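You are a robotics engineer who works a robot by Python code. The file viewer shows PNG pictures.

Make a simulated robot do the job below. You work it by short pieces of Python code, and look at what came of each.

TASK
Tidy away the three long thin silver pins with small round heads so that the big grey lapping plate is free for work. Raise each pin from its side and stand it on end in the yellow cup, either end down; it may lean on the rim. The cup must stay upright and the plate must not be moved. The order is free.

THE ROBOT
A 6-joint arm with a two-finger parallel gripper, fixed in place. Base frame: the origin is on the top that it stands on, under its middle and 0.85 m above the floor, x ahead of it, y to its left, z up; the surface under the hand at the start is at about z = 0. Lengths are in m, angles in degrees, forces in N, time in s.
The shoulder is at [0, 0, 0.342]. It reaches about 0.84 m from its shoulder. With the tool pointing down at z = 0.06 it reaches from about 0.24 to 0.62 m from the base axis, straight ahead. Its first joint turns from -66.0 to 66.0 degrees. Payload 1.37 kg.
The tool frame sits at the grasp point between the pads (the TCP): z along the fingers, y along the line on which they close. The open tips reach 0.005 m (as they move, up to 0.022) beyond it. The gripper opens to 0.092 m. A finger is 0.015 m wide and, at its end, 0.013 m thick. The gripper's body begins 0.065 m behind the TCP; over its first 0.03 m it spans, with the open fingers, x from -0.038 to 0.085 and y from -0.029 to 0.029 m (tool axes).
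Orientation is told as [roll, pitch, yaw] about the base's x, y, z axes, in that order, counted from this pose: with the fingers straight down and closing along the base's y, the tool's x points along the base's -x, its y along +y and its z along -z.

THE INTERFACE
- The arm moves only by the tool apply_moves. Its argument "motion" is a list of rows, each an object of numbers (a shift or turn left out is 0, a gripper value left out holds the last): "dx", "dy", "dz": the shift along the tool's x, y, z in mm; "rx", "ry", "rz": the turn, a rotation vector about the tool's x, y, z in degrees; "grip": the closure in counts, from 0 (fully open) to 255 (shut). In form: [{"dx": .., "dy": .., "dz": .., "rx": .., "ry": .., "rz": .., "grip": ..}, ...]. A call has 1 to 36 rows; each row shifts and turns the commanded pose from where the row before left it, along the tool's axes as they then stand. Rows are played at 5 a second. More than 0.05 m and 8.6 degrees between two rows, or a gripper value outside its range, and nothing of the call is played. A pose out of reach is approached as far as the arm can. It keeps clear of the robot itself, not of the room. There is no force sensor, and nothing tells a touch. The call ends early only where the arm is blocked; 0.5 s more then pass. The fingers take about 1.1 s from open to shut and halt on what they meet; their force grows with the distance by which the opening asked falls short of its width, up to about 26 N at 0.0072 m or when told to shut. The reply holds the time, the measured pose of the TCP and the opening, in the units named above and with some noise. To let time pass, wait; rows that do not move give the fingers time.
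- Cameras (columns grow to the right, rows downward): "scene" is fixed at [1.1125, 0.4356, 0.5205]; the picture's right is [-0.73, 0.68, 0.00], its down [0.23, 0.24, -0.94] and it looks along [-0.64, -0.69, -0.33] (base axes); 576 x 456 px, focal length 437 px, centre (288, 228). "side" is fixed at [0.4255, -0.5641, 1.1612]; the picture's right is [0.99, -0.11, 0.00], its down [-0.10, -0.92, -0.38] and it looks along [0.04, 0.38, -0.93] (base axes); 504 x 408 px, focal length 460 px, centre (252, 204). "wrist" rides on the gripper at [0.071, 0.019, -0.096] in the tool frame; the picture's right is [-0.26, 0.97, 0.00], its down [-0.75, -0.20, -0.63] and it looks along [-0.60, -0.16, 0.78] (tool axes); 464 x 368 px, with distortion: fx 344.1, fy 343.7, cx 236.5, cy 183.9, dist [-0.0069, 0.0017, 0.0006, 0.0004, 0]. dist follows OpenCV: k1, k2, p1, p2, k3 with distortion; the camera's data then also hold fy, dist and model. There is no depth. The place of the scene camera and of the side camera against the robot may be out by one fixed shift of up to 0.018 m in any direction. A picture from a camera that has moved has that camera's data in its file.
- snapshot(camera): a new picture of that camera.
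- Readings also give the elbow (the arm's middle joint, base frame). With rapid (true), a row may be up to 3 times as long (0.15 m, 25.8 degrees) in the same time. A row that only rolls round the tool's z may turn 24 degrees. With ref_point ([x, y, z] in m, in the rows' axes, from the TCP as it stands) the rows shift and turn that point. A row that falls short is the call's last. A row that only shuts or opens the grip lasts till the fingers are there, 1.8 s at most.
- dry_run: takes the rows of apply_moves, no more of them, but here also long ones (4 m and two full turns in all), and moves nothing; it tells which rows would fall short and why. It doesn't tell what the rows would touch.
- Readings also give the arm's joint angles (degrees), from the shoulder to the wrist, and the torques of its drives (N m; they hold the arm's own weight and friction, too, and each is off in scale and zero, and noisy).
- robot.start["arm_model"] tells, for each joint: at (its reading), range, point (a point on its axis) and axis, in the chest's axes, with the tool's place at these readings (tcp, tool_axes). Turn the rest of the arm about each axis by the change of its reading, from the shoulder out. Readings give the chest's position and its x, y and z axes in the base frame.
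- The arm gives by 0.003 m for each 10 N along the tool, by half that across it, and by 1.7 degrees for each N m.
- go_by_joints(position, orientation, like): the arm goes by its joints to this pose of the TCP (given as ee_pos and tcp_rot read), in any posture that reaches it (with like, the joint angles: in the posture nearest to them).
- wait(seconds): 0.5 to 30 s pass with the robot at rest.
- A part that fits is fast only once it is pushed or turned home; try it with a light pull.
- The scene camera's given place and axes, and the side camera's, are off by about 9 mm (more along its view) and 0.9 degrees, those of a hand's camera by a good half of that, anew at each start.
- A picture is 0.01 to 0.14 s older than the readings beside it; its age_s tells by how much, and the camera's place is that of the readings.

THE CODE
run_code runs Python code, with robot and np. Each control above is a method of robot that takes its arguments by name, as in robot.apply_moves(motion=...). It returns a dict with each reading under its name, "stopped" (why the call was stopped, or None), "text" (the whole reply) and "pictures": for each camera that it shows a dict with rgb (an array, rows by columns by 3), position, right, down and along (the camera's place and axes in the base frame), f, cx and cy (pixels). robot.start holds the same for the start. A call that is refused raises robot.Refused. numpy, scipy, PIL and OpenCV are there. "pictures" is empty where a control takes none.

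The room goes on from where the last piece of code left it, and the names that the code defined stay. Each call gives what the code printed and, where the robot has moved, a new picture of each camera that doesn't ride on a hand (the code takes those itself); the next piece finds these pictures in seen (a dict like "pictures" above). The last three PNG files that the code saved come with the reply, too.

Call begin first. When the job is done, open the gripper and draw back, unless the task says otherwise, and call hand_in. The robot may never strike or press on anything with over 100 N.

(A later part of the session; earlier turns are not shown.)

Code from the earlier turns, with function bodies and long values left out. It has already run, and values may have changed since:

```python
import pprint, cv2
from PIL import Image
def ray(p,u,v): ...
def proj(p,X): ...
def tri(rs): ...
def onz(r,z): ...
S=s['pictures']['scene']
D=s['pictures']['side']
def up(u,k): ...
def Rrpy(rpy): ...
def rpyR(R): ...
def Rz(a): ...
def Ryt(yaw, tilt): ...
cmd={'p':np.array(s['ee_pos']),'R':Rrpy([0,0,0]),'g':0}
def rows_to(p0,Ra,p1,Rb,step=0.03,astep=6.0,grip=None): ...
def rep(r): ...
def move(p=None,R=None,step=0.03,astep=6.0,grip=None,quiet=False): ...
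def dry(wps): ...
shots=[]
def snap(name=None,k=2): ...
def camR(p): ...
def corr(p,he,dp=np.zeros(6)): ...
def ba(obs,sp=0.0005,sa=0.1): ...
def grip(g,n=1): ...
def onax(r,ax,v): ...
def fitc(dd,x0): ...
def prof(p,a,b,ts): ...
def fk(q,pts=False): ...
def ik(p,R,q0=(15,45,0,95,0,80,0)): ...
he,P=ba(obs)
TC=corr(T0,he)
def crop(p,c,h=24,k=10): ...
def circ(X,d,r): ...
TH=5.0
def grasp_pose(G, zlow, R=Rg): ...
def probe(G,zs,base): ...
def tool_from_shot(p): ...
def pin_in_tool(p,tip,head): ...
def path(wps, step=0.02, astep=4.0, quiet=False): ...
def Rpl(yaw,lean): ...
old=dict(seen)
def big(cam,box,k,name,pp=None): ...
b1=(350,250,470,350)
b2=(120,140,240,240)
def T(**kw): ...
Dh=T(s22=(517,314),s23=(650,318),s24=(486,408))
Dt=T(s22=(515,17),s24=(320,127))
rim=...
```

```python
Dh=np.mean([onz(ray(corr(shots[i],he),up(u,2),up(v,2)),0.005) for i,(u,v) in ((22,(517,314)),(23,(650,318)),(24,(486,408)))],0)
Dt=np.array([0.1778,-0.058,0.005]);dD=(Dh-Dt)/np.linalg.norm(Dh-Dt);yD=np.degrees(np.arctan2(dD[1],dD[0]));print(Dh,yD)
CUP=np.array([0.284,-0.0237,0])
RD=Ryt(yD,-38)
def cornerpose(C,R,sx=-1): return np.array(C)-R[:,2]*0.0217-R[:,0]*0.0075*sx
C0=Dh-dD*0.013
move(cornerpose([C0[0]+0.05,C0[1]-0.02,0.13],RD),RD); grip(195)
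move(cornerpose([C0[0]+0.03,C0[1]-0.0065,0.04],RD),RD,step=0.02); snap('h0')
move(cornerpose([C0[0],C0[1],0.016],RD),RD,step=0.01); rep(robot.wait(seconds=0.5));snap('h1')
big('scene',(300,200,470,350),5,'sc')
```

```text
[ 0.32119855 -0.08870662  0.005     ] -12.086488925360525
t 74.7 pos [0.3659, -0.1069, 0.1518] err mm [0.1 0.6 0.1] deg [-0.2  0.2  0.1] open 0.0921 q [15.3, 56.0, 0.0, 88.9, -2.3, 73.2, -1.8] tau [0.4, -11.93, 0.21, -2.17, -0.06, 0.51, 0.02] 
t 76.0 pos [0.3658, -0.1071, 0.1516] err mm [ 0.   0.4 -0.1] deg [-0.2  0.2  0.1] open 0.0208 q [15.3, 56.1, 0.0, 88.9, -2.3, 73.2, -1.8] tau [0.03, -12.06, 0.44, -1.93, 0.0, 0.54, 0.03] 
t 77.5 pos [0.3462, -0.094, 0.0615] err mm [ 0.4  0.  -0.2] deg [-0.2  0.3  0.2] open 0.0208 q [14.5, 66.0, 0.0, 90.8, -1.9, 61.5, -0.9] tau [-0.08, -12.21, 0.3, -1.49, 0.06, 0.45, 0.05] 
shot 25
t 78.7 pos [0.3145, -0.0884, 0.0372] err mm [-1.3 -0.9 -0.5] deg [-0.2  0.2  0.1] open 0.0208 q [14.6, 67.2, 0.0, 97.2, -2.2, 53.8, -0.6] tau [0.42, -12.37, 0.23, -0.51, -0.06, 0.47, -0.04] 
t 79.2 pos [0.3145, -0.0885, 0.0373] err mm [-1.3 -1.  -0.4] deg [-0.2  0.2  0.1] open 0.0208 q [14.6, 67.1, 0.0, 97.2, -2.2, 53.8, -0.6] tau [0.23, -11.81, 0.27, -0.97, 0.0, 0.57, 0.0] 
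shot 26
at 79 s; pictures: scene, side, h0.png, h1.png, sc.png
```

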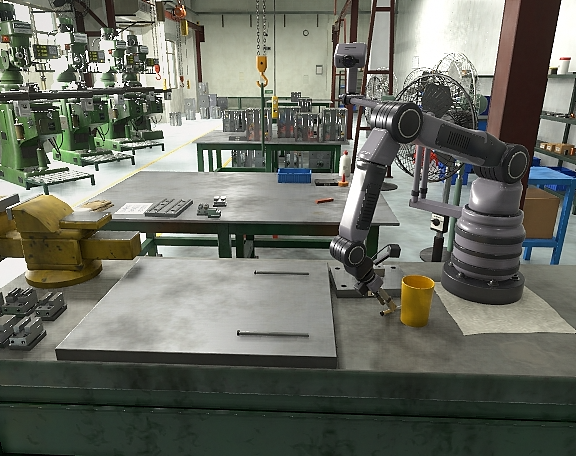

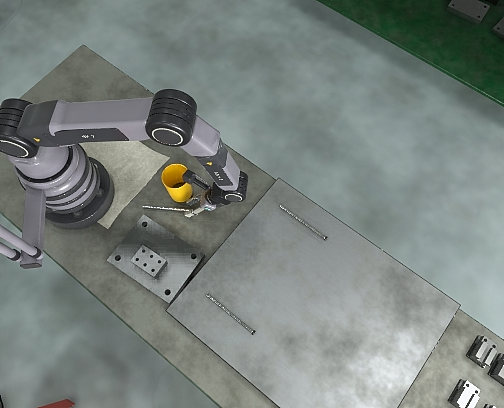

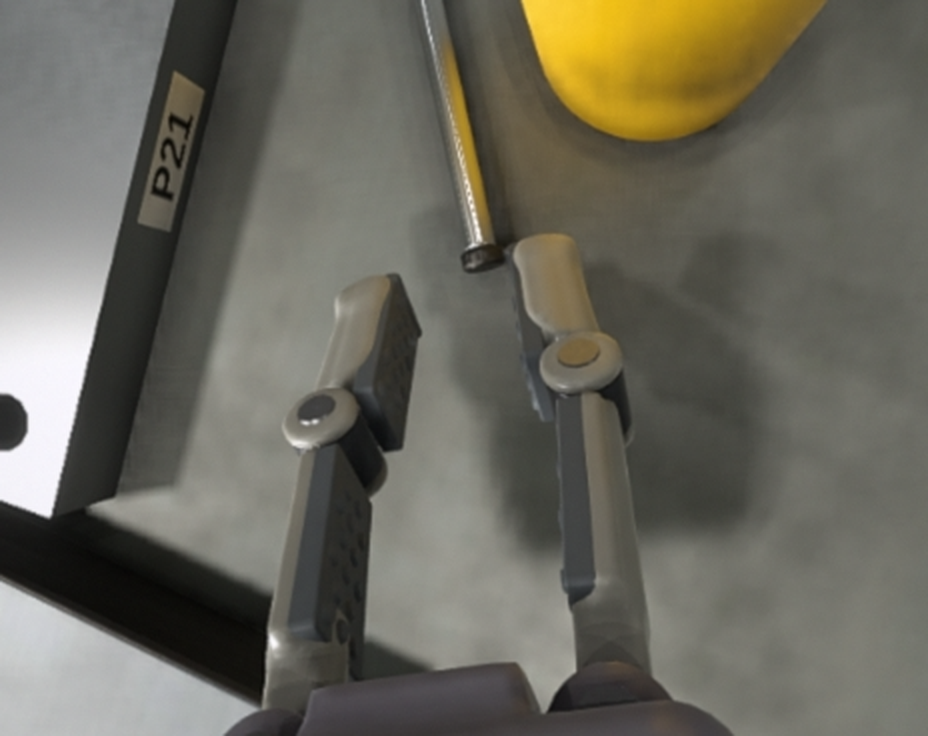

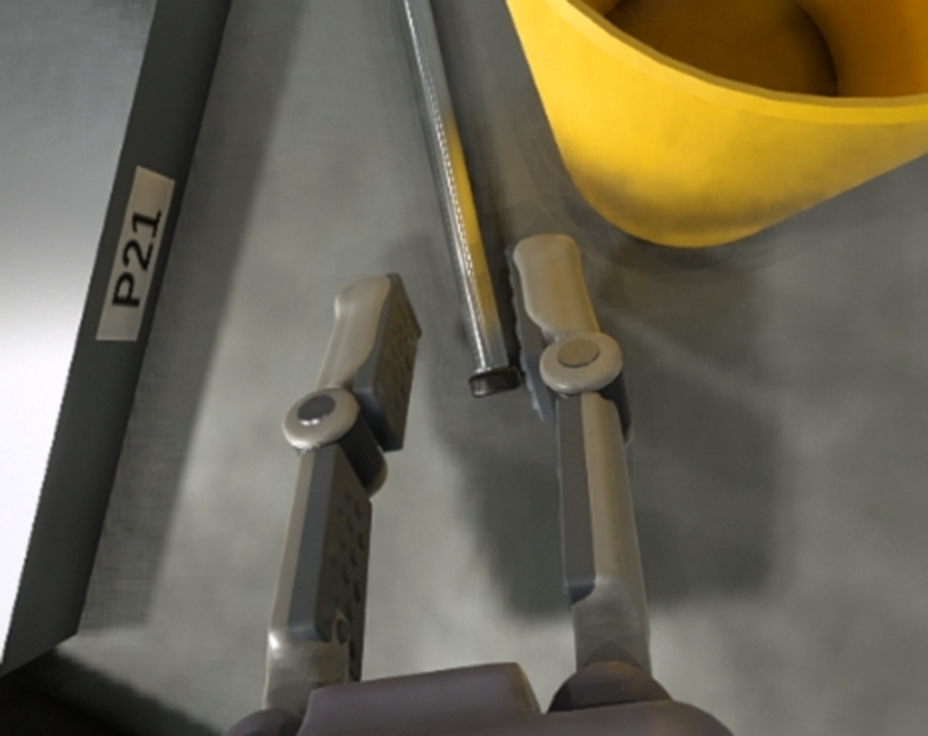

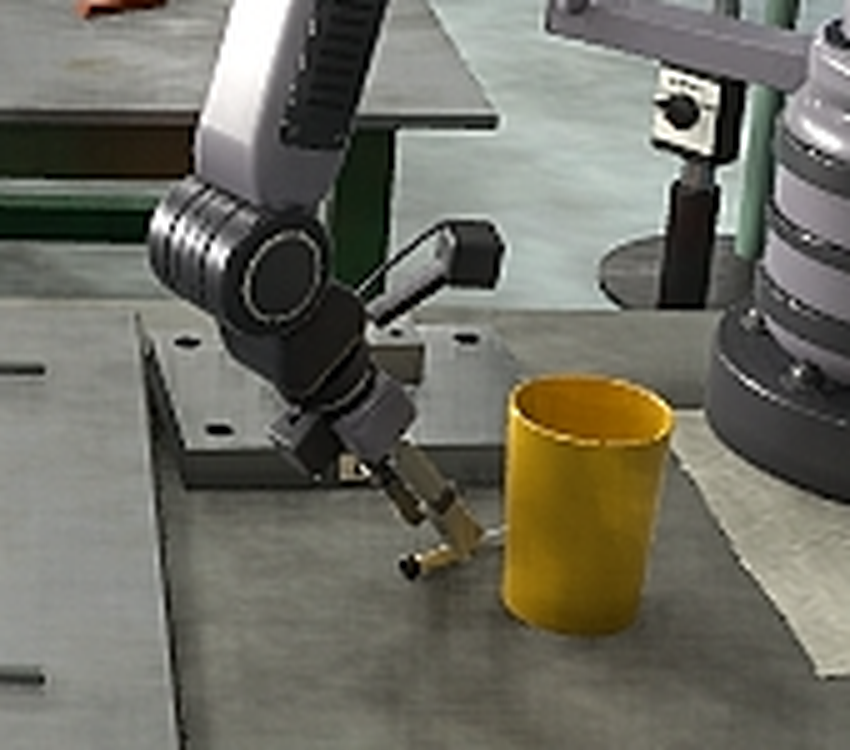

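```python
X=T(s25=(482,257),s26=(494,381),s23=(650,318),s24=(486,408),s22=(517,314))
for z in (0.003,0.006):
    a=onz(ray(corr(shots[26],he),up(494,2),up(381,2)),z);b=onz(ray(corr(shots[26],he),up(417,2),up(0,2)),z)
    print(a,b,np.degrees(np.arctan2(*(a-b)[1::-1])),RD.T@(a-cmd['p']))
def probe2(fn,R,zs):
    base=[]
    for zl in zs:
        r=move(fn(zl),R,step=0.003)
        if base and r['joint torques'][1]>np.mean(base)+0.75:
            print('touch at',zl); return zl
        base.append(r['joint torques'][1])
probe2(lambda z:cornerpose([C0[0],C0[1],z],RD),RD,(0.010,0.007,0.005,0.003,0.002,0.001,0.0,-0.001,-0.002))
p=snap('h2')
```

```text
[ 0.3207 -0.0884  0.0025] [1.1 1.3 0.6 1.  1.6]
[ 0.31957229 -0.08758786  0.003     ] [ 0.23408386 -0.06831629  0.003     ] -12.703775609478683 [-0.02431004  0.00075344  0.02506379]
[ 0.31961567 -0.08715825  0.006     ] [ 0.23580905 -0.06826581  0.006     ] -12.703775609478683 [-0.0224256   0.00118261  0.02272903]
t 79.8 pos [0.3148, -0.0878, 0.0303] err mm [-1.  -0.3 -1.4] deg [-0.2  0.3  0.1] open 0.0208 q [14.6, 68.2, 0.0, 96.7, -2.2, 53.4, -0.6] tau [0.09, -12.12, 0.06, -0.79, 0.0, 0.49, 0.01] 
t 80.4 pos [0.315, -0.0893, 0.0289] err mm [-0.8 -1.8  0.2] deg [-0.2  0.3  0.1] open 0.0208 q [14.6, 68.5, 0.0, 96.5, -2.2, 53.3, -0.6] tau [0.07, -11.9, 0.35, -0.99, -0.01, 0.48, 0.01] 
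t 81.0 pos [0.3141, -0.0883, 0.0258] err mm [-1.7 -0.8 -0.9] deg [-0.2  0.2  0.1] open 0.0208 q [14.6, 68.9, 0.0, 96.2, -2.2, 53.1, -0.6] tau [0.26, -11.83, 0.23, -0.91, 0.03, 0.44, 0.0] 
t 81.6 pos [0.3152, -0.0883, 0.0244] err mm [-0.6 -0.8 -0.3] deg [-0.2  0.2  0.1] open 0.0208 q [14.6, 69.1, 0.0, 96.1, -2.2, 53.1, -0.6] tau [0.08, -11.72, 0.29, -0.98, -0.01, 0.45, 0.02] 
t 82.0 pos [0.315, -0.0882, 0.0233] err mm [-0.8 -0.7 -0.4] deg [-0.2  0.2  0.1] open 0.0208 q [14.6, 69.3, 0.0, 96.0, -2.2, 53.0, -0.6] tau [-0.04, -11.86, 0.2, -1.01, 0.01, 0.52, 0.03] 
t 82.5 pos [0.3154, -0.0891, 0.0226] err mm [-0.4 -1.6 -0.1] deg [-0.2  0.3  0.1] open 0.0208 q [14.6, 69.4, 0.0, 95.8, -2.2, 53.0, -0.6] tau [0.21, -11.68, 0.26, -0.79, 0.0, 0.49, 0.05] 
t 83.0 pos [0.315, -0.0883, 0.0209] err mm [-0.8 -0.8 -0.8] deg [-0.2  0.3  0.2] open 0.0208 q [14.6, 69.5, 0.0, 95.7, -2.2, 53.0, -0.6] tau [0.07, -11.61, 0.18, -1.16, 0.08, 0.3, -0.02] 
t 83.3 pos [0.315, -0.0884, 0.0209] err mm [-0.8 -0.9  0.2] deg [-0.1  0.3  0.1] open 0.0208 q [14.6, 69.6, 0.0, 95.7, -2.2, 53.0, -0.6] tau [0.13, -10.52, 0.4, -1.34, 0.07, 0.04, 0.01] 
touch at -0.001
shot 27
at 83 s; pictures: scene, side, h2.png
```

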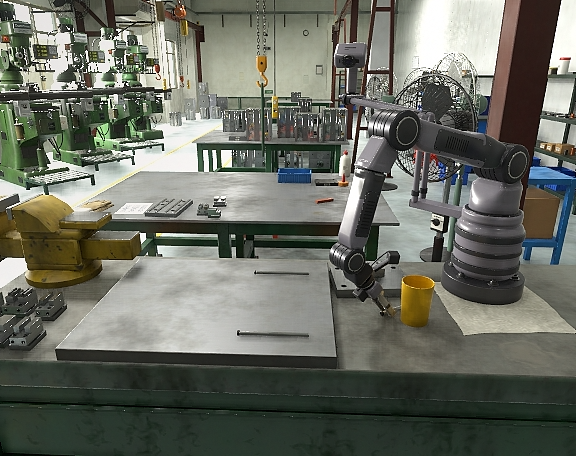

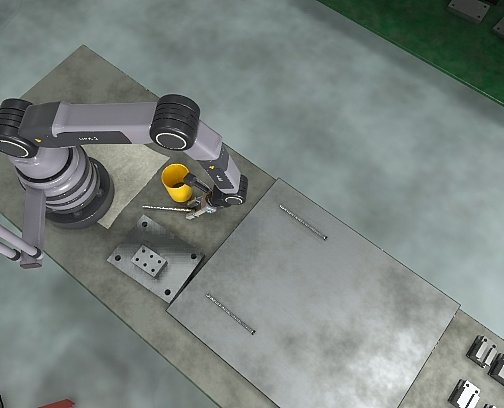

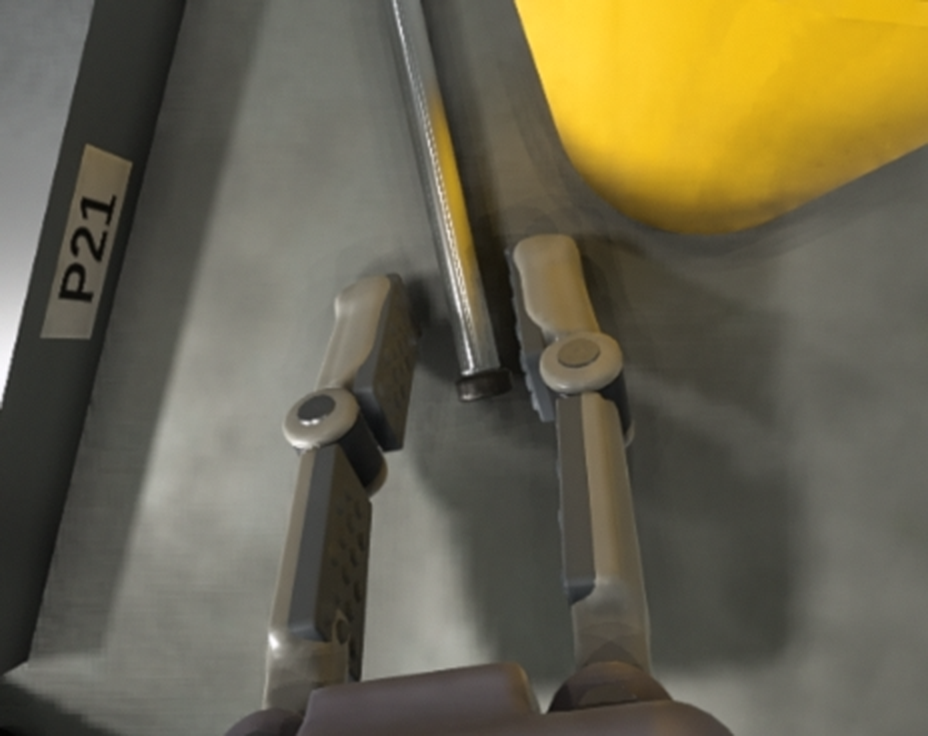

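```python
move(cornerpose([C0[0],C0[1],0.001],RD),RD,step=0.003)
grip(255); rep(robot.wait(seconds=0.5)); snap('i0')
move(cmd['p']+[0,0,0.003],RD,step=0.003)
move(cmd['p']+dD*0.07,RD,step=0.008); snap('i1')
big('scene',(280,220,450,350),5,'sc')
```

```text
t 83.8 pos [0.3144, -0.0875, 0.0209] err mm [-1.4  0.  -1.8] deg [-0.1  0.3  0.1] open 0.0208 q [14.6, 69.5, 0.0, 96.0, -2.2, 52.8, -0.6] tau [-0.33, -11.68, 0.27, -0.42, -0.02, 0.41, 0.09] 
t 84.8 pos [0.3144, -0.0874, 0.021] err mm [-1.4  0.1 -1.7] deg [-0.1  0.3  0.1] open 0.0109 q [14.6, 69.5, 0.0, 96.0, -2.2, 52.8, -0.6] tau [0.06, -11.88, 0.26, -0.67, 0.0, 0.47, 0.04] 
t 85.3 pos [0.3144, -0.0874, 0.021] err mm [-1.4  0.1 -1.7] deg [-0.1  0.3  0.1] open 0.0109 q [14.6, 69.5, 0.0, 96.0, -2.2, 52.8, -0.6] tau [0.39, -11.97, 0.48, -0.61, 0.01, 0.45, 0.02] 
shot 28
t 85.8 pos [0.3155, -0.087, 0.025] err mm [-0.3  0.5 -0.7] deg [-0.1  0.2  0.1] open 0.0109 q [14.6, 69.0, 0.0, 96.3, -2.2, 52.8, -0.6] tau [0.31, -12.25, 0.19, -0.67, 0.0, 0.73, 0.0] 
t 88.1 pos [0.3839, -0.1028, 0.0255] err mm [-0.3 -0.6 -0.2] deg [-0.1  0.2  0.1] open 0.0109 q [14.2, 74.3, 0.0, 76.6, -1.6, 67.2, -1.0] tau [-0.03, -12.84, 0.16, -1.93, 0.02, 0.74, 0.02] 
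shot 29
at 88 s; pictures: scene, side, i0.png, i1.png, sc.png
```

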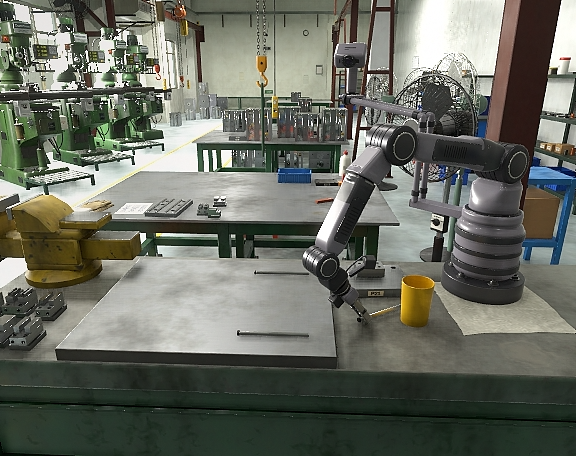

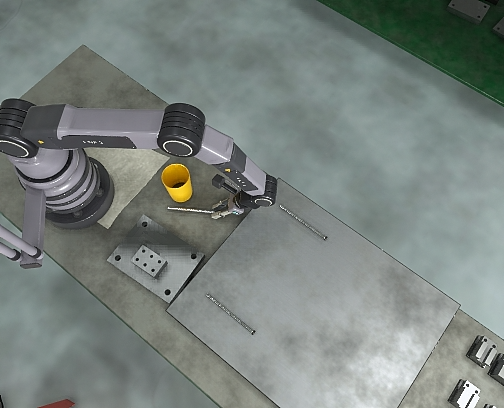

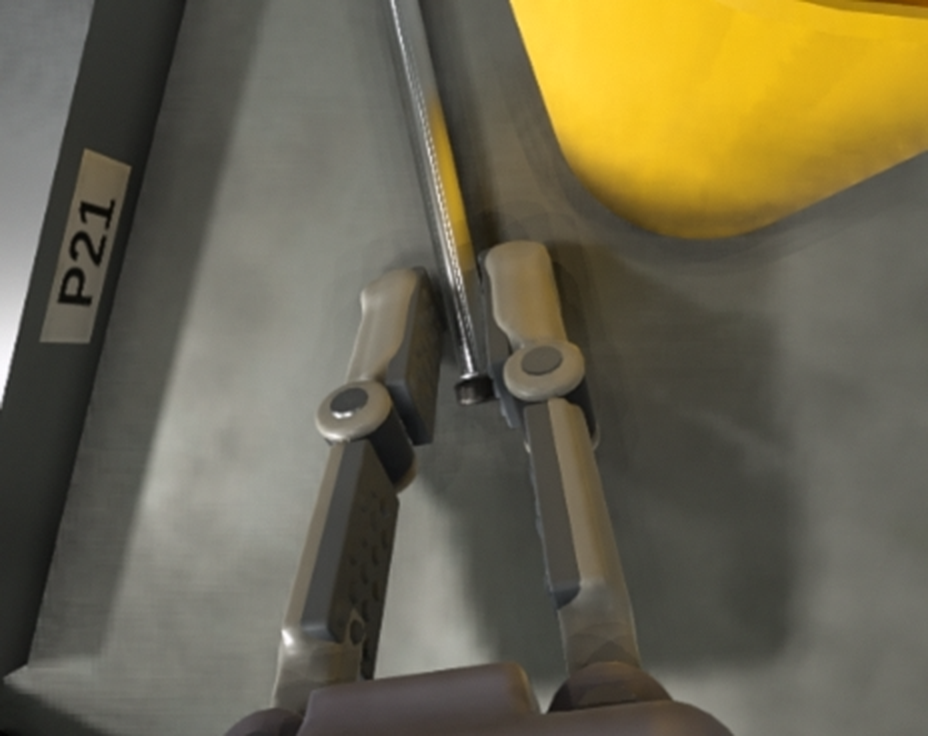

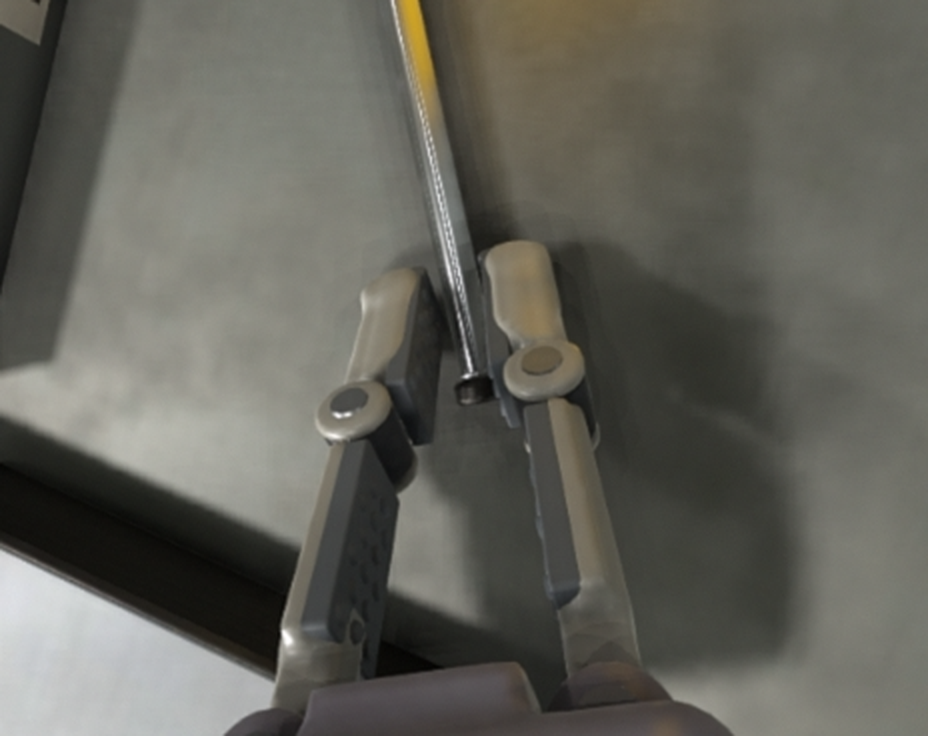

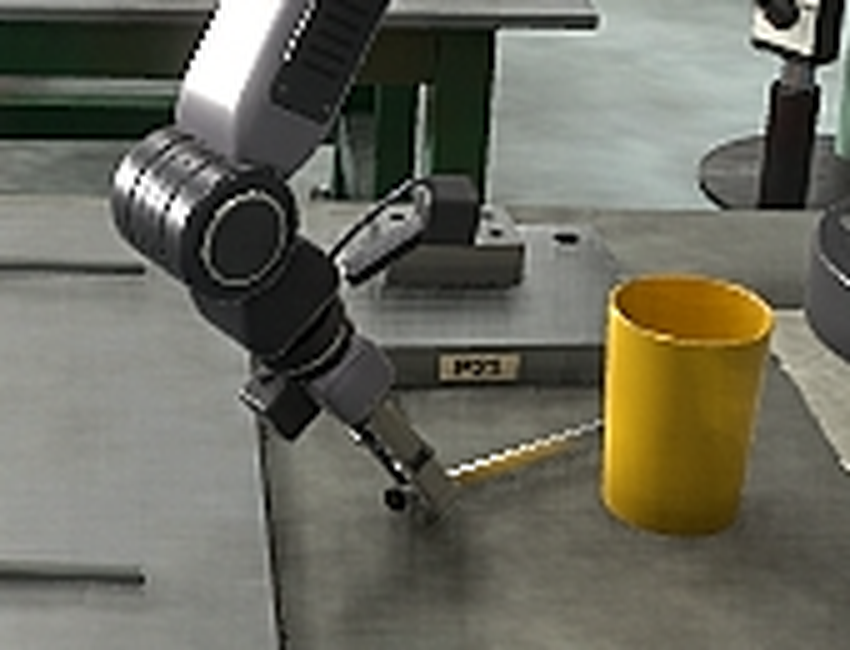

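```python
RD2=Ryt(30,-38);C1=np.array([0.448,-0.075,0.005])
dry([(cornerpose(C1,RD2),RD2)])
move(cornerpose(C1,RD2),RD2,step=0.008,astep=2.5); snap('j0')
C1[2]=0.0006;move(cornerpose(C1,RD2),RD2,step=0.002)
grip(205); rep(robot.wait(seconds=0.5))
move(cmd['p']+[0,0,0.05],RD2,step=0.01); snap('j1')
```

```text
2 every row is in reach
t 91.8 pos [0.4541, -0.073, 0.0259] err mm [-0.4 -1.7 -0.8] deg [ 0.1 -0.2 -0.1] open 0.0109 q [1.3, 78.7, 0.0, 62.8, -19.5, 73.0, -19.7] tau [0.25, -14.5, 0.08, -1.86, -0.2, 0.53, 0.01] 
shot 30
t 92.6 pos [0.453, -0.0718, 0.023] err mm [-1.5 -0.5  0.7] deg [ 0.1 -0.  -0.3] open 0.0109 q [1.3, 79.4, 0.0, 62.3, -19.4, 72.9, -19.6] tau [-0.06, -13.67, 0.43, -2.33, -0.21, 0.63, 0.02] 
t 93.1 pos [0.4531, -0.0736, 0.0214] err mm [-1.4 -2.3 -0.9] deg [ 0.1 -0.  -0.3] open 0.0182 q [1.3, 79.6, 0.0, 62.1, -19.4, 73.0, -19.6] tau [0.3, -14.23, 0.26, -1.92, -0.11, 0.42, 0.01] 
t 93.6 pos [0.453, -0.0737, 0.0214] err mm [-1.5 -2.4 -0.9] deg [ 0.1 -0.  -0.3] open 0.0182 q [1.3, 79.5, 0.0, 62.1, -19.4, 72.9, -19.6] tau [0.09, -13.83, 0.32, -1.98, -0.16, 0.5, 0.04] 
t 95.0 pos [0.4529, -0.0716, 0.0736] err mm [-1.6 -0.3  1.3] deg [ 0.1 -0.  -0.3] open 0.0182 q [1.3, 72.5, 0.0, 67.1, -19.2, 74.8, -20.3] tau [0.07, -13.85, 0.46, -2.26, -0.17, 0.57, 0.01] 
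shot 31
at 95 s; pictures: scene, side, j0.png, j1.png
```

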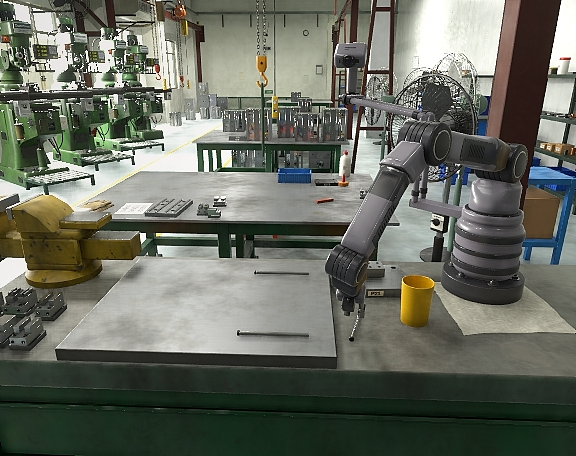

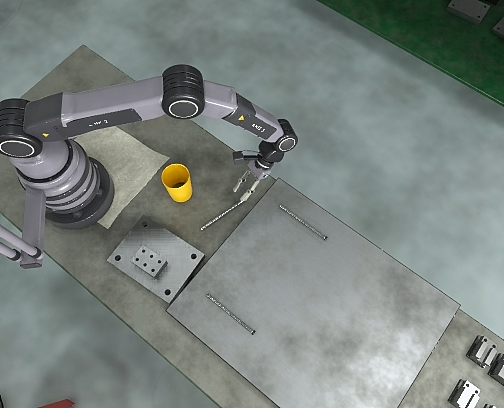

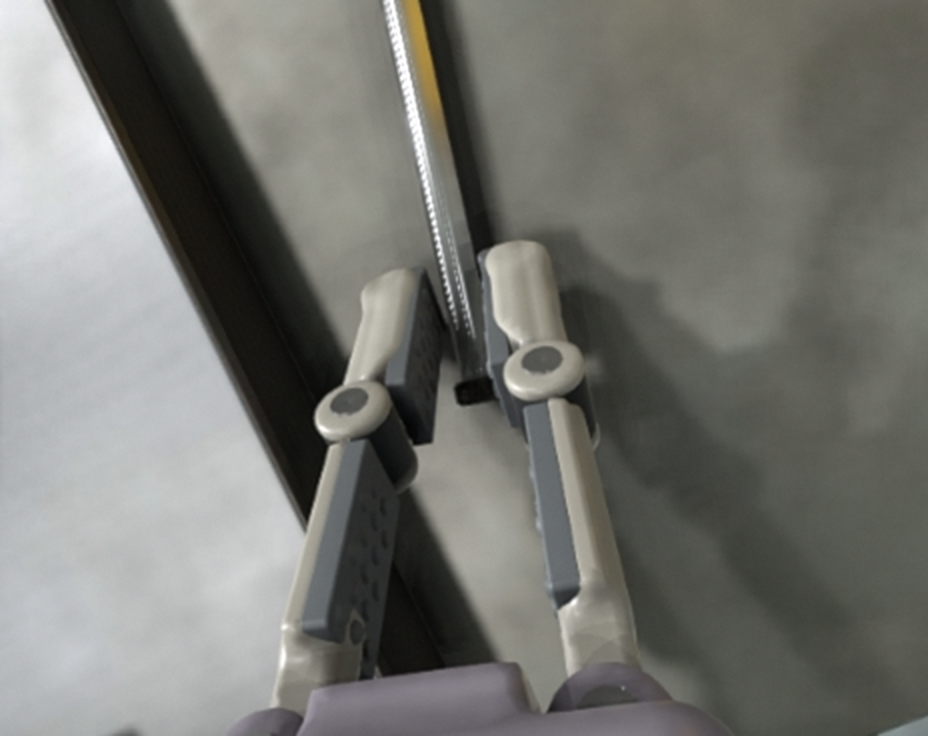

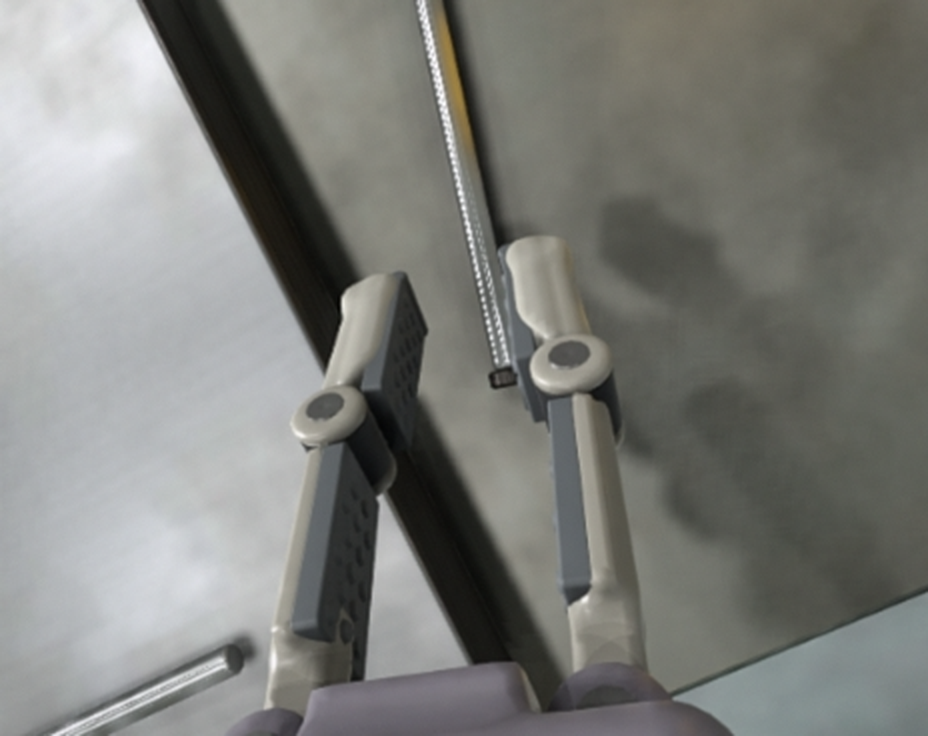

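```python
Rg=Ryt(29.5,TH)
move([0.40,-0.105,0.12],Ryt(29.5,-20),quiet=True)
move([0.357,-0.128,0.075],Rg,step=0.02); grip(190); p=snap('k0')
big('scene',(280,200,450,350),5,'sc')
```

```text
t 97.9 pos [0.3563, -0.1292, 0.0739] err mm [-0.7 -1.2 -1.1] deg [-0.1  0.  -0. ] open 0.0182 q [21.9, 51.3, 0.0, 120.9, 38.4, 6.0, -89.4] tau [0.29, -10.06, 0.36, -0.99, -0.04, 0.13, 0.02] 
t 98.4 pos [0.3563, -0.1293, 0.0738] err mm [-0.7 -1.3 -1.2] deg [-0.1  0.  -0. ] open 0.0231 q [21.9, 51.3, 0.0, 120.9, 38.3, 6.0, -89.3] tau [-0.11, -10.57, 0.41, -0.66, -0.03, 0.05, 0.07] 
shot 32
at 98 s; pictures: scene, side, k0.png, sc.png
```

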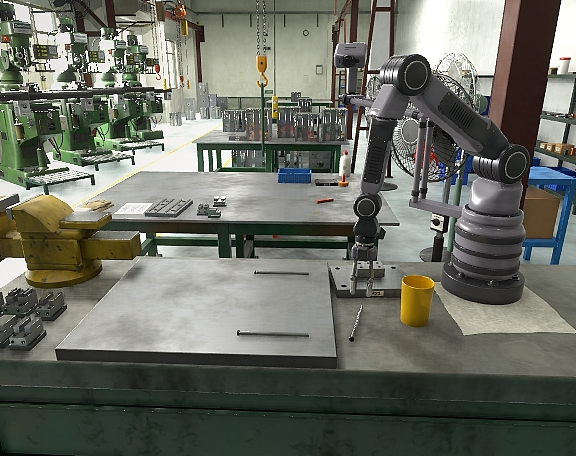

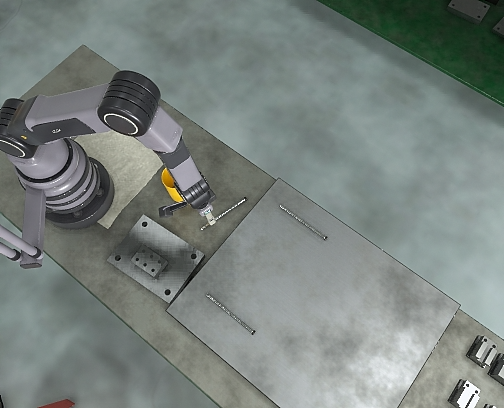

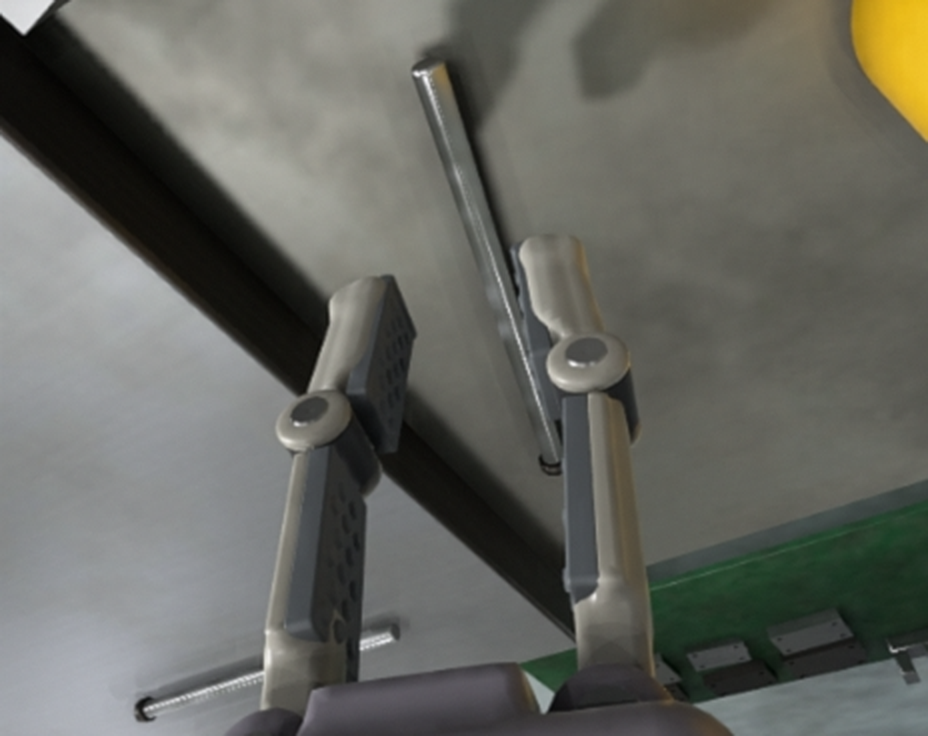

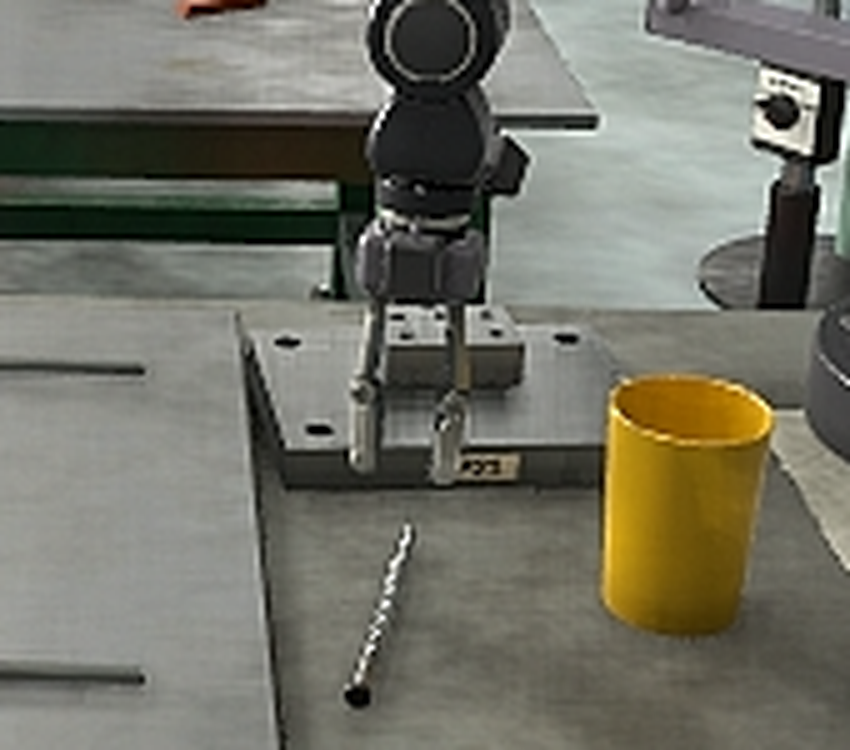

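```python
def pin_from(p,tip,head,z):
    q=corr(p,he)
    a=onz(ray(q,up(tip[0],2),up(tip[1],2)),z);b=onz(ray(q,up(head[0],2),up(head[1],2)),z)
    d=(b-a)/np.linalg.norm(b-a);y=np.degrees(np.arctan2(d[1],d[0]));print(a,b,np.linalg.norm(b-a),y);return a,b,d,y
Et,Eh,dE,yE=pin_from(shots[32],(428,68),(552,463),0.005)
G=Et+dE*0.03
for th in (5,2,0,-3,-6):
    R=Ryt(yE,th);print(th,[ik(grasp_pose(G,z,R),R,(22,51,0,120,30,8,-80))[0] for z in (0.05,0.02,0.001)])
```

```text
[ 0.33216113 -0.14069565  0.005     ] [ 0.45815122 -0.06936521  0.005     ] 0.14478098779672777 29.51676242606708
5 [array([ 22.,  52.,   0., 121.,  44.,   6., -95.]), array([  22.,   57.,    0.,  119.,   75.,    4., -126.]), array([  22.,   60.,    0.,  118.,   99.,    4., -150.])]
2 [array([ 20.,  52.,   0., 119.,  12.,   8., -61.]), array([ 20.,  57.,   0., 118.,  19.,   5., -69.]), array([ 20.,  60.,   0., 116.,  30.,   3., -80.])]
0 [array([ 19.,  52.,   0., 118.,   0.,  10., -49.]), array([ 19.,  57.,   0., 116.,   0.,   7., -49.]), array([ 19.,  60.,   0., 115.,   0.,   5., -49.])]
-3 [array([ 18.,  53.,   0., 116.,  -9.,  14., -38.]), array([ 18.,  57.,   0., 115., -12.,  10., -35.]), array([ 18.,  60.,   0., 113., -15.,   8., -33.])]
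-6 [array([ 16.,  53.,   0., 114., -14.,  18., -32.]), array([ 17.,  58.,   0., 113., -18.,  14., -29.]), array([ 17.,  61.,   0., 112., -21.,  12., -26.])]
at 98 s; pictures: none, as the robot has not moved
```

```python
TH=0.0;Rg=Ryt(yE,TH)
move(grasp_pose(G,0.05,Rg),Rg,astep=1.0)
move(grasp_pose(G,0.012,Rg),Rg,step=0.01)
zt_=probe2(lambda z:grasp_pose(G,z,Rg),Rg,(0.006,0.003,0.002,0.001,0.0,-0.001,-0.002))
snap('l0')
```

```text
t 99.9 pos [0.3573, -0.1265, 0.0729] err mm [-1.  -0.6  1.2] deg [-0.2  0.1 -0. ] open 0.0231 q [19.4, 52.0, 0.0, 118.4, -1.1, 9.6, -47.8] tau [0.02, -10.23, 0.23, -1.23, -0.06, 0.03, 0.06] 
t 101.1 pos [0.3572, -0.1261, 0.0337] err mm [-1.1 -0.2  0. ] deg [-0.1  0.  -0. ] open 0.0231 q [19.4, 58.2, 0.0, 116.1, -1.7, 5.6, -47.2] tau [0.11, -11.23, 0.28, -0.58, -0.02, -0.06, 0.04] 
t 102.0 pos [0.3572, -0.127, 0.0274] err mm [-1.1 -1.1 -0.3] deg [-0.1  0.  -0. ] open 0.0231 q [19.4, 59.2, 0.0, 115.7, -1.8, 5.1, -47.0] tau [-0.08, -10.81, 0.4, -1.02, -0.05, -0.08, 0.07] 
t 102.6 pos [0.357, -0.1252, 0.0252] err mm [-1.3  0.7  0.5] deg [-0.1  0.  -0. ] open 0.0231 q [19.4, 59.7, 0.0, 115.5, -1.9, 4.8, -47.0] tau [0.06, -10.82, 0.23, -1.06, -0.03, -0.07, 0.05] 
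t 103.0 pos [0.3572, -0.1272, 0.0233] err mm [-1.1 -1.3 -0.4] deg [-0.1  0.  -0. ] open 0.0231 q [19.4, 59.8, 0.0, 115.4, -1.9, 4.8, -46.9] tau [0.04, -10.89, 0.25, -0.67, 0.01, -0.02, 0.07] 
t 103.5 pos [0.3573, -0.1263, 0.0225] err mm [-1.  -0.4 -0.2] deg [-0.1  0.  -0. ] open 0.0231 q [19.4, 60.0, 0.0, 115.3, -1.9, 4.7, -46.9] tau [0.09, -10.78, 0.39, -0.49, 0.0, -0.03, 0.06] 
t 104.1 pos [0.3571, -0.1276, 0.0219] err mm [-1.2 -1.7  0.2] deg [-0.1  0.  -0. ] open 0.0231 q [19.4, 60.1, 0.0, 115.2, -1.9, 4.6, -46.9] tau [-0.05, -11.36, 0.25, -0.55, 0.1, 0.08, -0.02] 
t 104.4 pos [0.3571, -0.1277, 0.0219] err mm [-1.2 -1.8  1.2] deg [-0.1 -0.   0.1] open 0.0231 q [19.4, 60.2, 0.0, 115.2, -1.8, 4.6, -47.1] tau [0.01, -9.67, 0.42, -0.83, 0.08, -0.06, -0.06] 
touch at -0.001
shot 33
at 104 s; pictures: scene, side, l0.png
```

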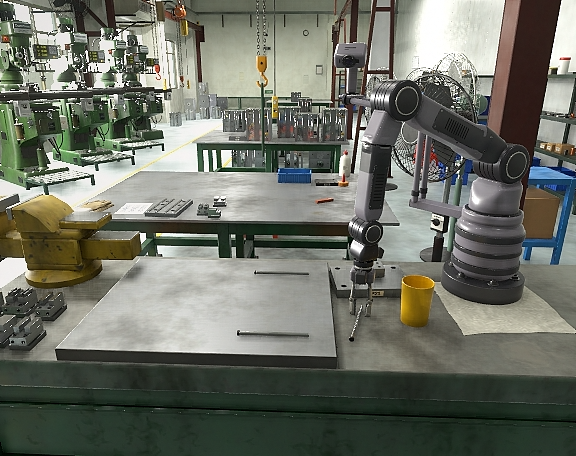

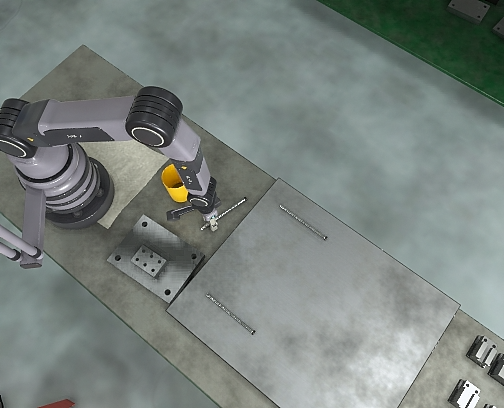

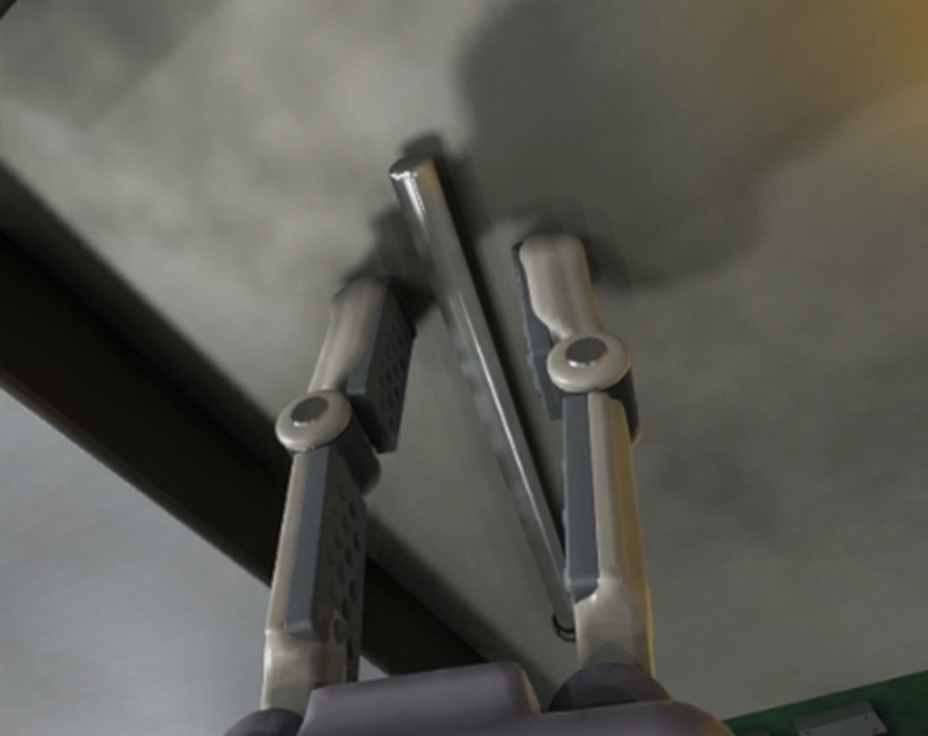

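```python
move(grasp_pose(G,0.0007,Rg),Rg,step=0.003)
grip(255); rep(robot.wait(seconds=0.5)); p0=snap()
Et,Eh,dE,yE=pin_from(shots[33],(412,167),(566,626),0.0055)
tipT,headT=pin_in_tool(p0,Et,Eh);print(tipT,headT);tipT[1]=headT[1]=0
def strip(ps,name,box=(170,55,300,185),k=3):
    ims=[np.array(Image.fromarray(p['rgb']).crop(box).resize(((box[2]-box[0])*k,(box[3]-box[1])*k),Image.LANCZOS)) for p in ps]
    while len(ims)%4: ims.append(ims[0]*0)
    out=np.vstack([np.hstack(ims[i:i+4]) for i in range(0,len(ims),4)]).copy()
    uv=(proj(TC,tipT)-box[:2]+0.5)*k
    for i in range(len(ps)):
        cv2.drawMarker(out,(int(uv[0])+(i%4)*ims[0].shape[1],int(uv[1])+(i//4)*ims[0].shape[0]),(255,0,0),cv2.MARKER_CROSS,10,1)
    Image.fromarray(out).save(name+'.png')
ps=[p0]
H=cmd['p']+Rg@headT;H[2]=0.012;print(H)
for lean in (90,75,60,45):
    path([(H,Rpl(29.5,lean))],step=0.008,astep=2.5); ps.append(snap())
rep(robot.wait(seconds=3));ps.append(snap())
strip(ps,'st')
```

```text
t 104.7 pos [0.3571, -0.1276, 0.022] err mm [-1.2 -1.7 -0.4] deg [-0.1 -0.   0.1] open 0.0231 q [19.4, 60.1, 0.0, 115.2, -1.6, 4.7, -47.3] tau [-0.01, -11.45, 0.41, -0.48, -0.04, 0.03, 0.04] 
t 105.5 pos [0.3569, -0.1268, 0.0243] err mm [-1.4 -0.9  1.9] deg [-0.2 -0.  -0.1] open 0.0115 q [19.5, 60.0, 0.0, 115.3, -1.9, 4.7, -47.0] tau [-0.19, -10.52, 0.28, -0.71, -0.06, -0.04, 0.05] 
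t 106.0 pos [0.3569, -0.1268, 0.0243] err mm [-1.4 -0.9  1.9] deg [-0.2 -0.  -0.1] open 0.0115 q [19.5, 60.0, 0.0, 115.3, -1.9, 4.7, -47.0] tau [-0.09, -10.86, 0.22, -0.72, 0.09, -0.01, -0.05] 
shot 34
[ 0.33068998 -0.14101453  0.0055    ] [ 0.45714763 -0.07060574  0.0055    ] 0.14473747569282414 29.108080392361455
[ 0.02913808 -0.00050484  0.01673592] [-0.11859664 -0.00130611  0.01631851]
[ 0.46147164 -0.06748533  0.012     ]
t 106.5 pos [0.3578, -0.1278, 0.0272] err mm [-0.5 -1.9 -1.1] deg [-0.2 -0.  -0.1] open 0.0115 q [19.5, 59.2, 0.0, 115.7, -2.0, 5.1, -47.0] tau [0.2, -11.19, 0.17, -0.56, 0.06, 0.11, -0.02] 
shot 35
t 108.2 pos [0.3655, -0.1223, 0.0601] err mm [ 0.1 -0.5  1.6] deg [ 0.1 -0.2 -0. ] open 0.0115 q [13.5, 57.1, 0.0, 108.0, -22.2, 27.7, -22.2] tau [-0.18, -11.21, 0.23, -1.25, -0.1, 0.32, 0.06] 
shot 36
t 109.8 pos [0.3778, -0.1138, 0.0867] err mm [-1.4  0.2  1.3] deg [ 0.  -0.1  0. ] open 0.0115 q [8.2, 59.3, 0.0, 96.7, -23.2, 50.9, -18.7] tau [0.16, -12.66, 0.4, -1.59, -0.07, 0.41, -0.02] 
shot 37
t 111.7 pos [0.3964, -0.104, 0.1075] err mm [-2.1 -0.9  0.1] deg [-0.1 -0.1 -0.1] open 0.0115 q [4.0, 65.2, 0.0, 81.7, -23.9, 74.3, -18.1] tau [-0.05, -12.97, 0.23, -2.22, -0.31, 0.73, 0.07] 
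shot 38
t 114.7 pos [0.3962, -0.1043, 0.1071] err mm [-2.3 -1.2 -0.3] deg [-0.1 -0.2 -0.1] open 0.0115 q [4.0, 65.2, 0.0, 81.7, -23.9, 74.2, -18.1] tau [-0.11, -13.08, 0.41, -2.02, -0.17, 0.62, 0.0] 
shot 39
at 115 s; pictures: scene, side, st.png
```

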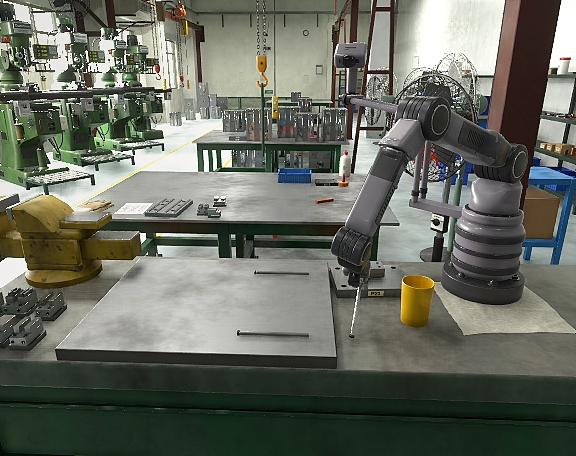

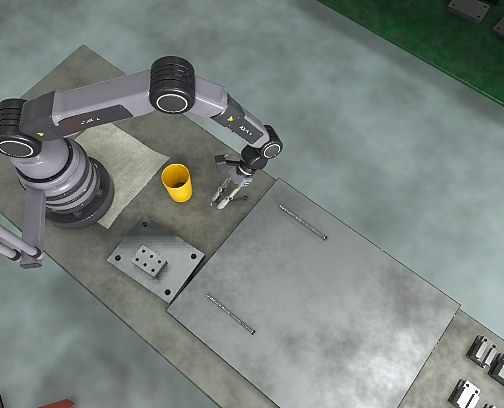

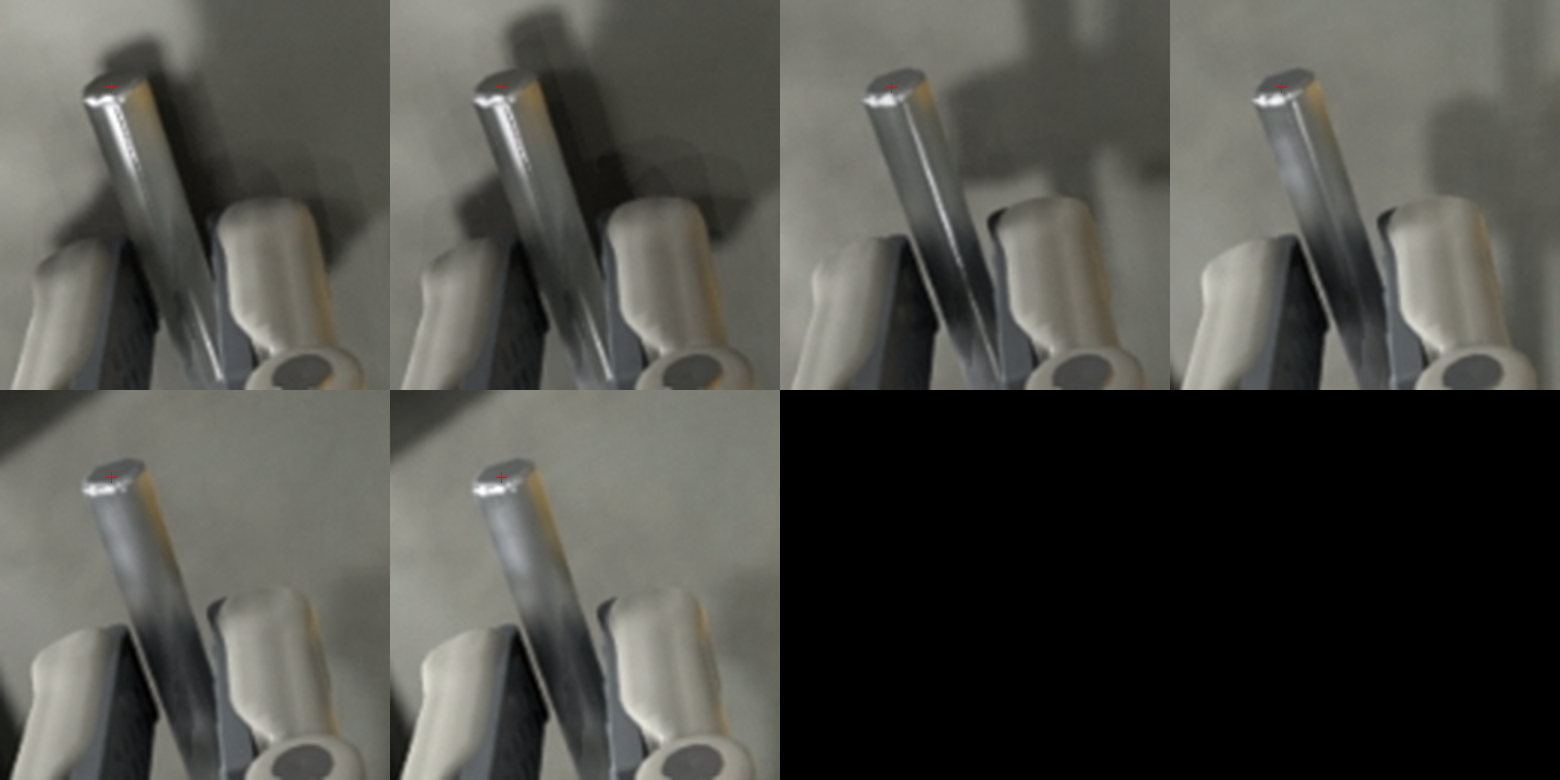

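```python
ps=[p0]
for Hh,yaw,lean in (([0.44,-0.068,0.010],29.5,30),([0.41,-0.066,0.009],25,20),([0.39,-0.06,0.008],20,13)):
    path([(Hh,Rpl(yaw,lean))],step=0.008,astep=2.5); ps.append(snap())
for i in range(2):
    rep(robot.wait(seconds=5));ps.append(snap())
strip(ps,'st');snap('m0');big('scene',(280,200,450,350),5,'sc');
```

```text
t 116.2 pos [0.3997, -0.0899, 0.1212] err mm [-1.   0.3  0.3] deg [ 0.1  0.  -0.1] open 0.0115 q [0.9, 72.1, 0.0, 70.4, -25.9, 93.3, -18.0] tau [0.31, -13.62, 0.4, -2.01, -0.31, 0.79, 0.0] 
shot 40
t 117.6 pos [0.3867, -0.0782, 0.126] err mm [-0.4 -1.5 -0. ] deg [ 0.  -0.4 -0. ] open 0.0115 q [0.0, 76.1, 0.0, 66.5, -24.2, 103.9, -15.2] tau [-0.29, -14.06, 0.37, -1.64, -0.18, 0.77, 0.05] 
shot 41
t 118.8 pos [0.3801, -0.0642, 0.128] err mm [ 0.2 -0.5  0.8] deg [-0.  -0.3 -0.1] open 0.0115 q [0.0, 80.1, 0.0, 61.5, -21.0, 112.9, -13.0] tau [0.29, -13.5, 0.3, -2.03, -0.09, 0.88, -0.01] 
shot 42
t 123.8 pos [0.38, -0.0644, 0.1279] err mm [ 0.1 -0.7  0.7] deg [-0.  -0.3 -0.1] open 0.0115 q [0.0, 80.1, 0.0, 61.6, -21.0, 112.9, -13.1] tau [-0.11, -13.88, 0.28, -1.82, -0.17, 0.95, 0.02] 
shot 43
t 128.8 pos [0.38, -0.0644, 0.1279] err mm [ 0.1 -0.7  0.7] deg [-0.  -0.3 -0.1] open 0.0115 q [0.0, 80.1, 0.0, 61.6, -21.0, 112.9, -13.1] tau [-0.05, -13.91, 0.3, -1.74, -0.18, 0.91, 0.03] 
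shot 44
shot 45
at 129 s; pictures: scene, side, st.png, m0.png, sc.png
```

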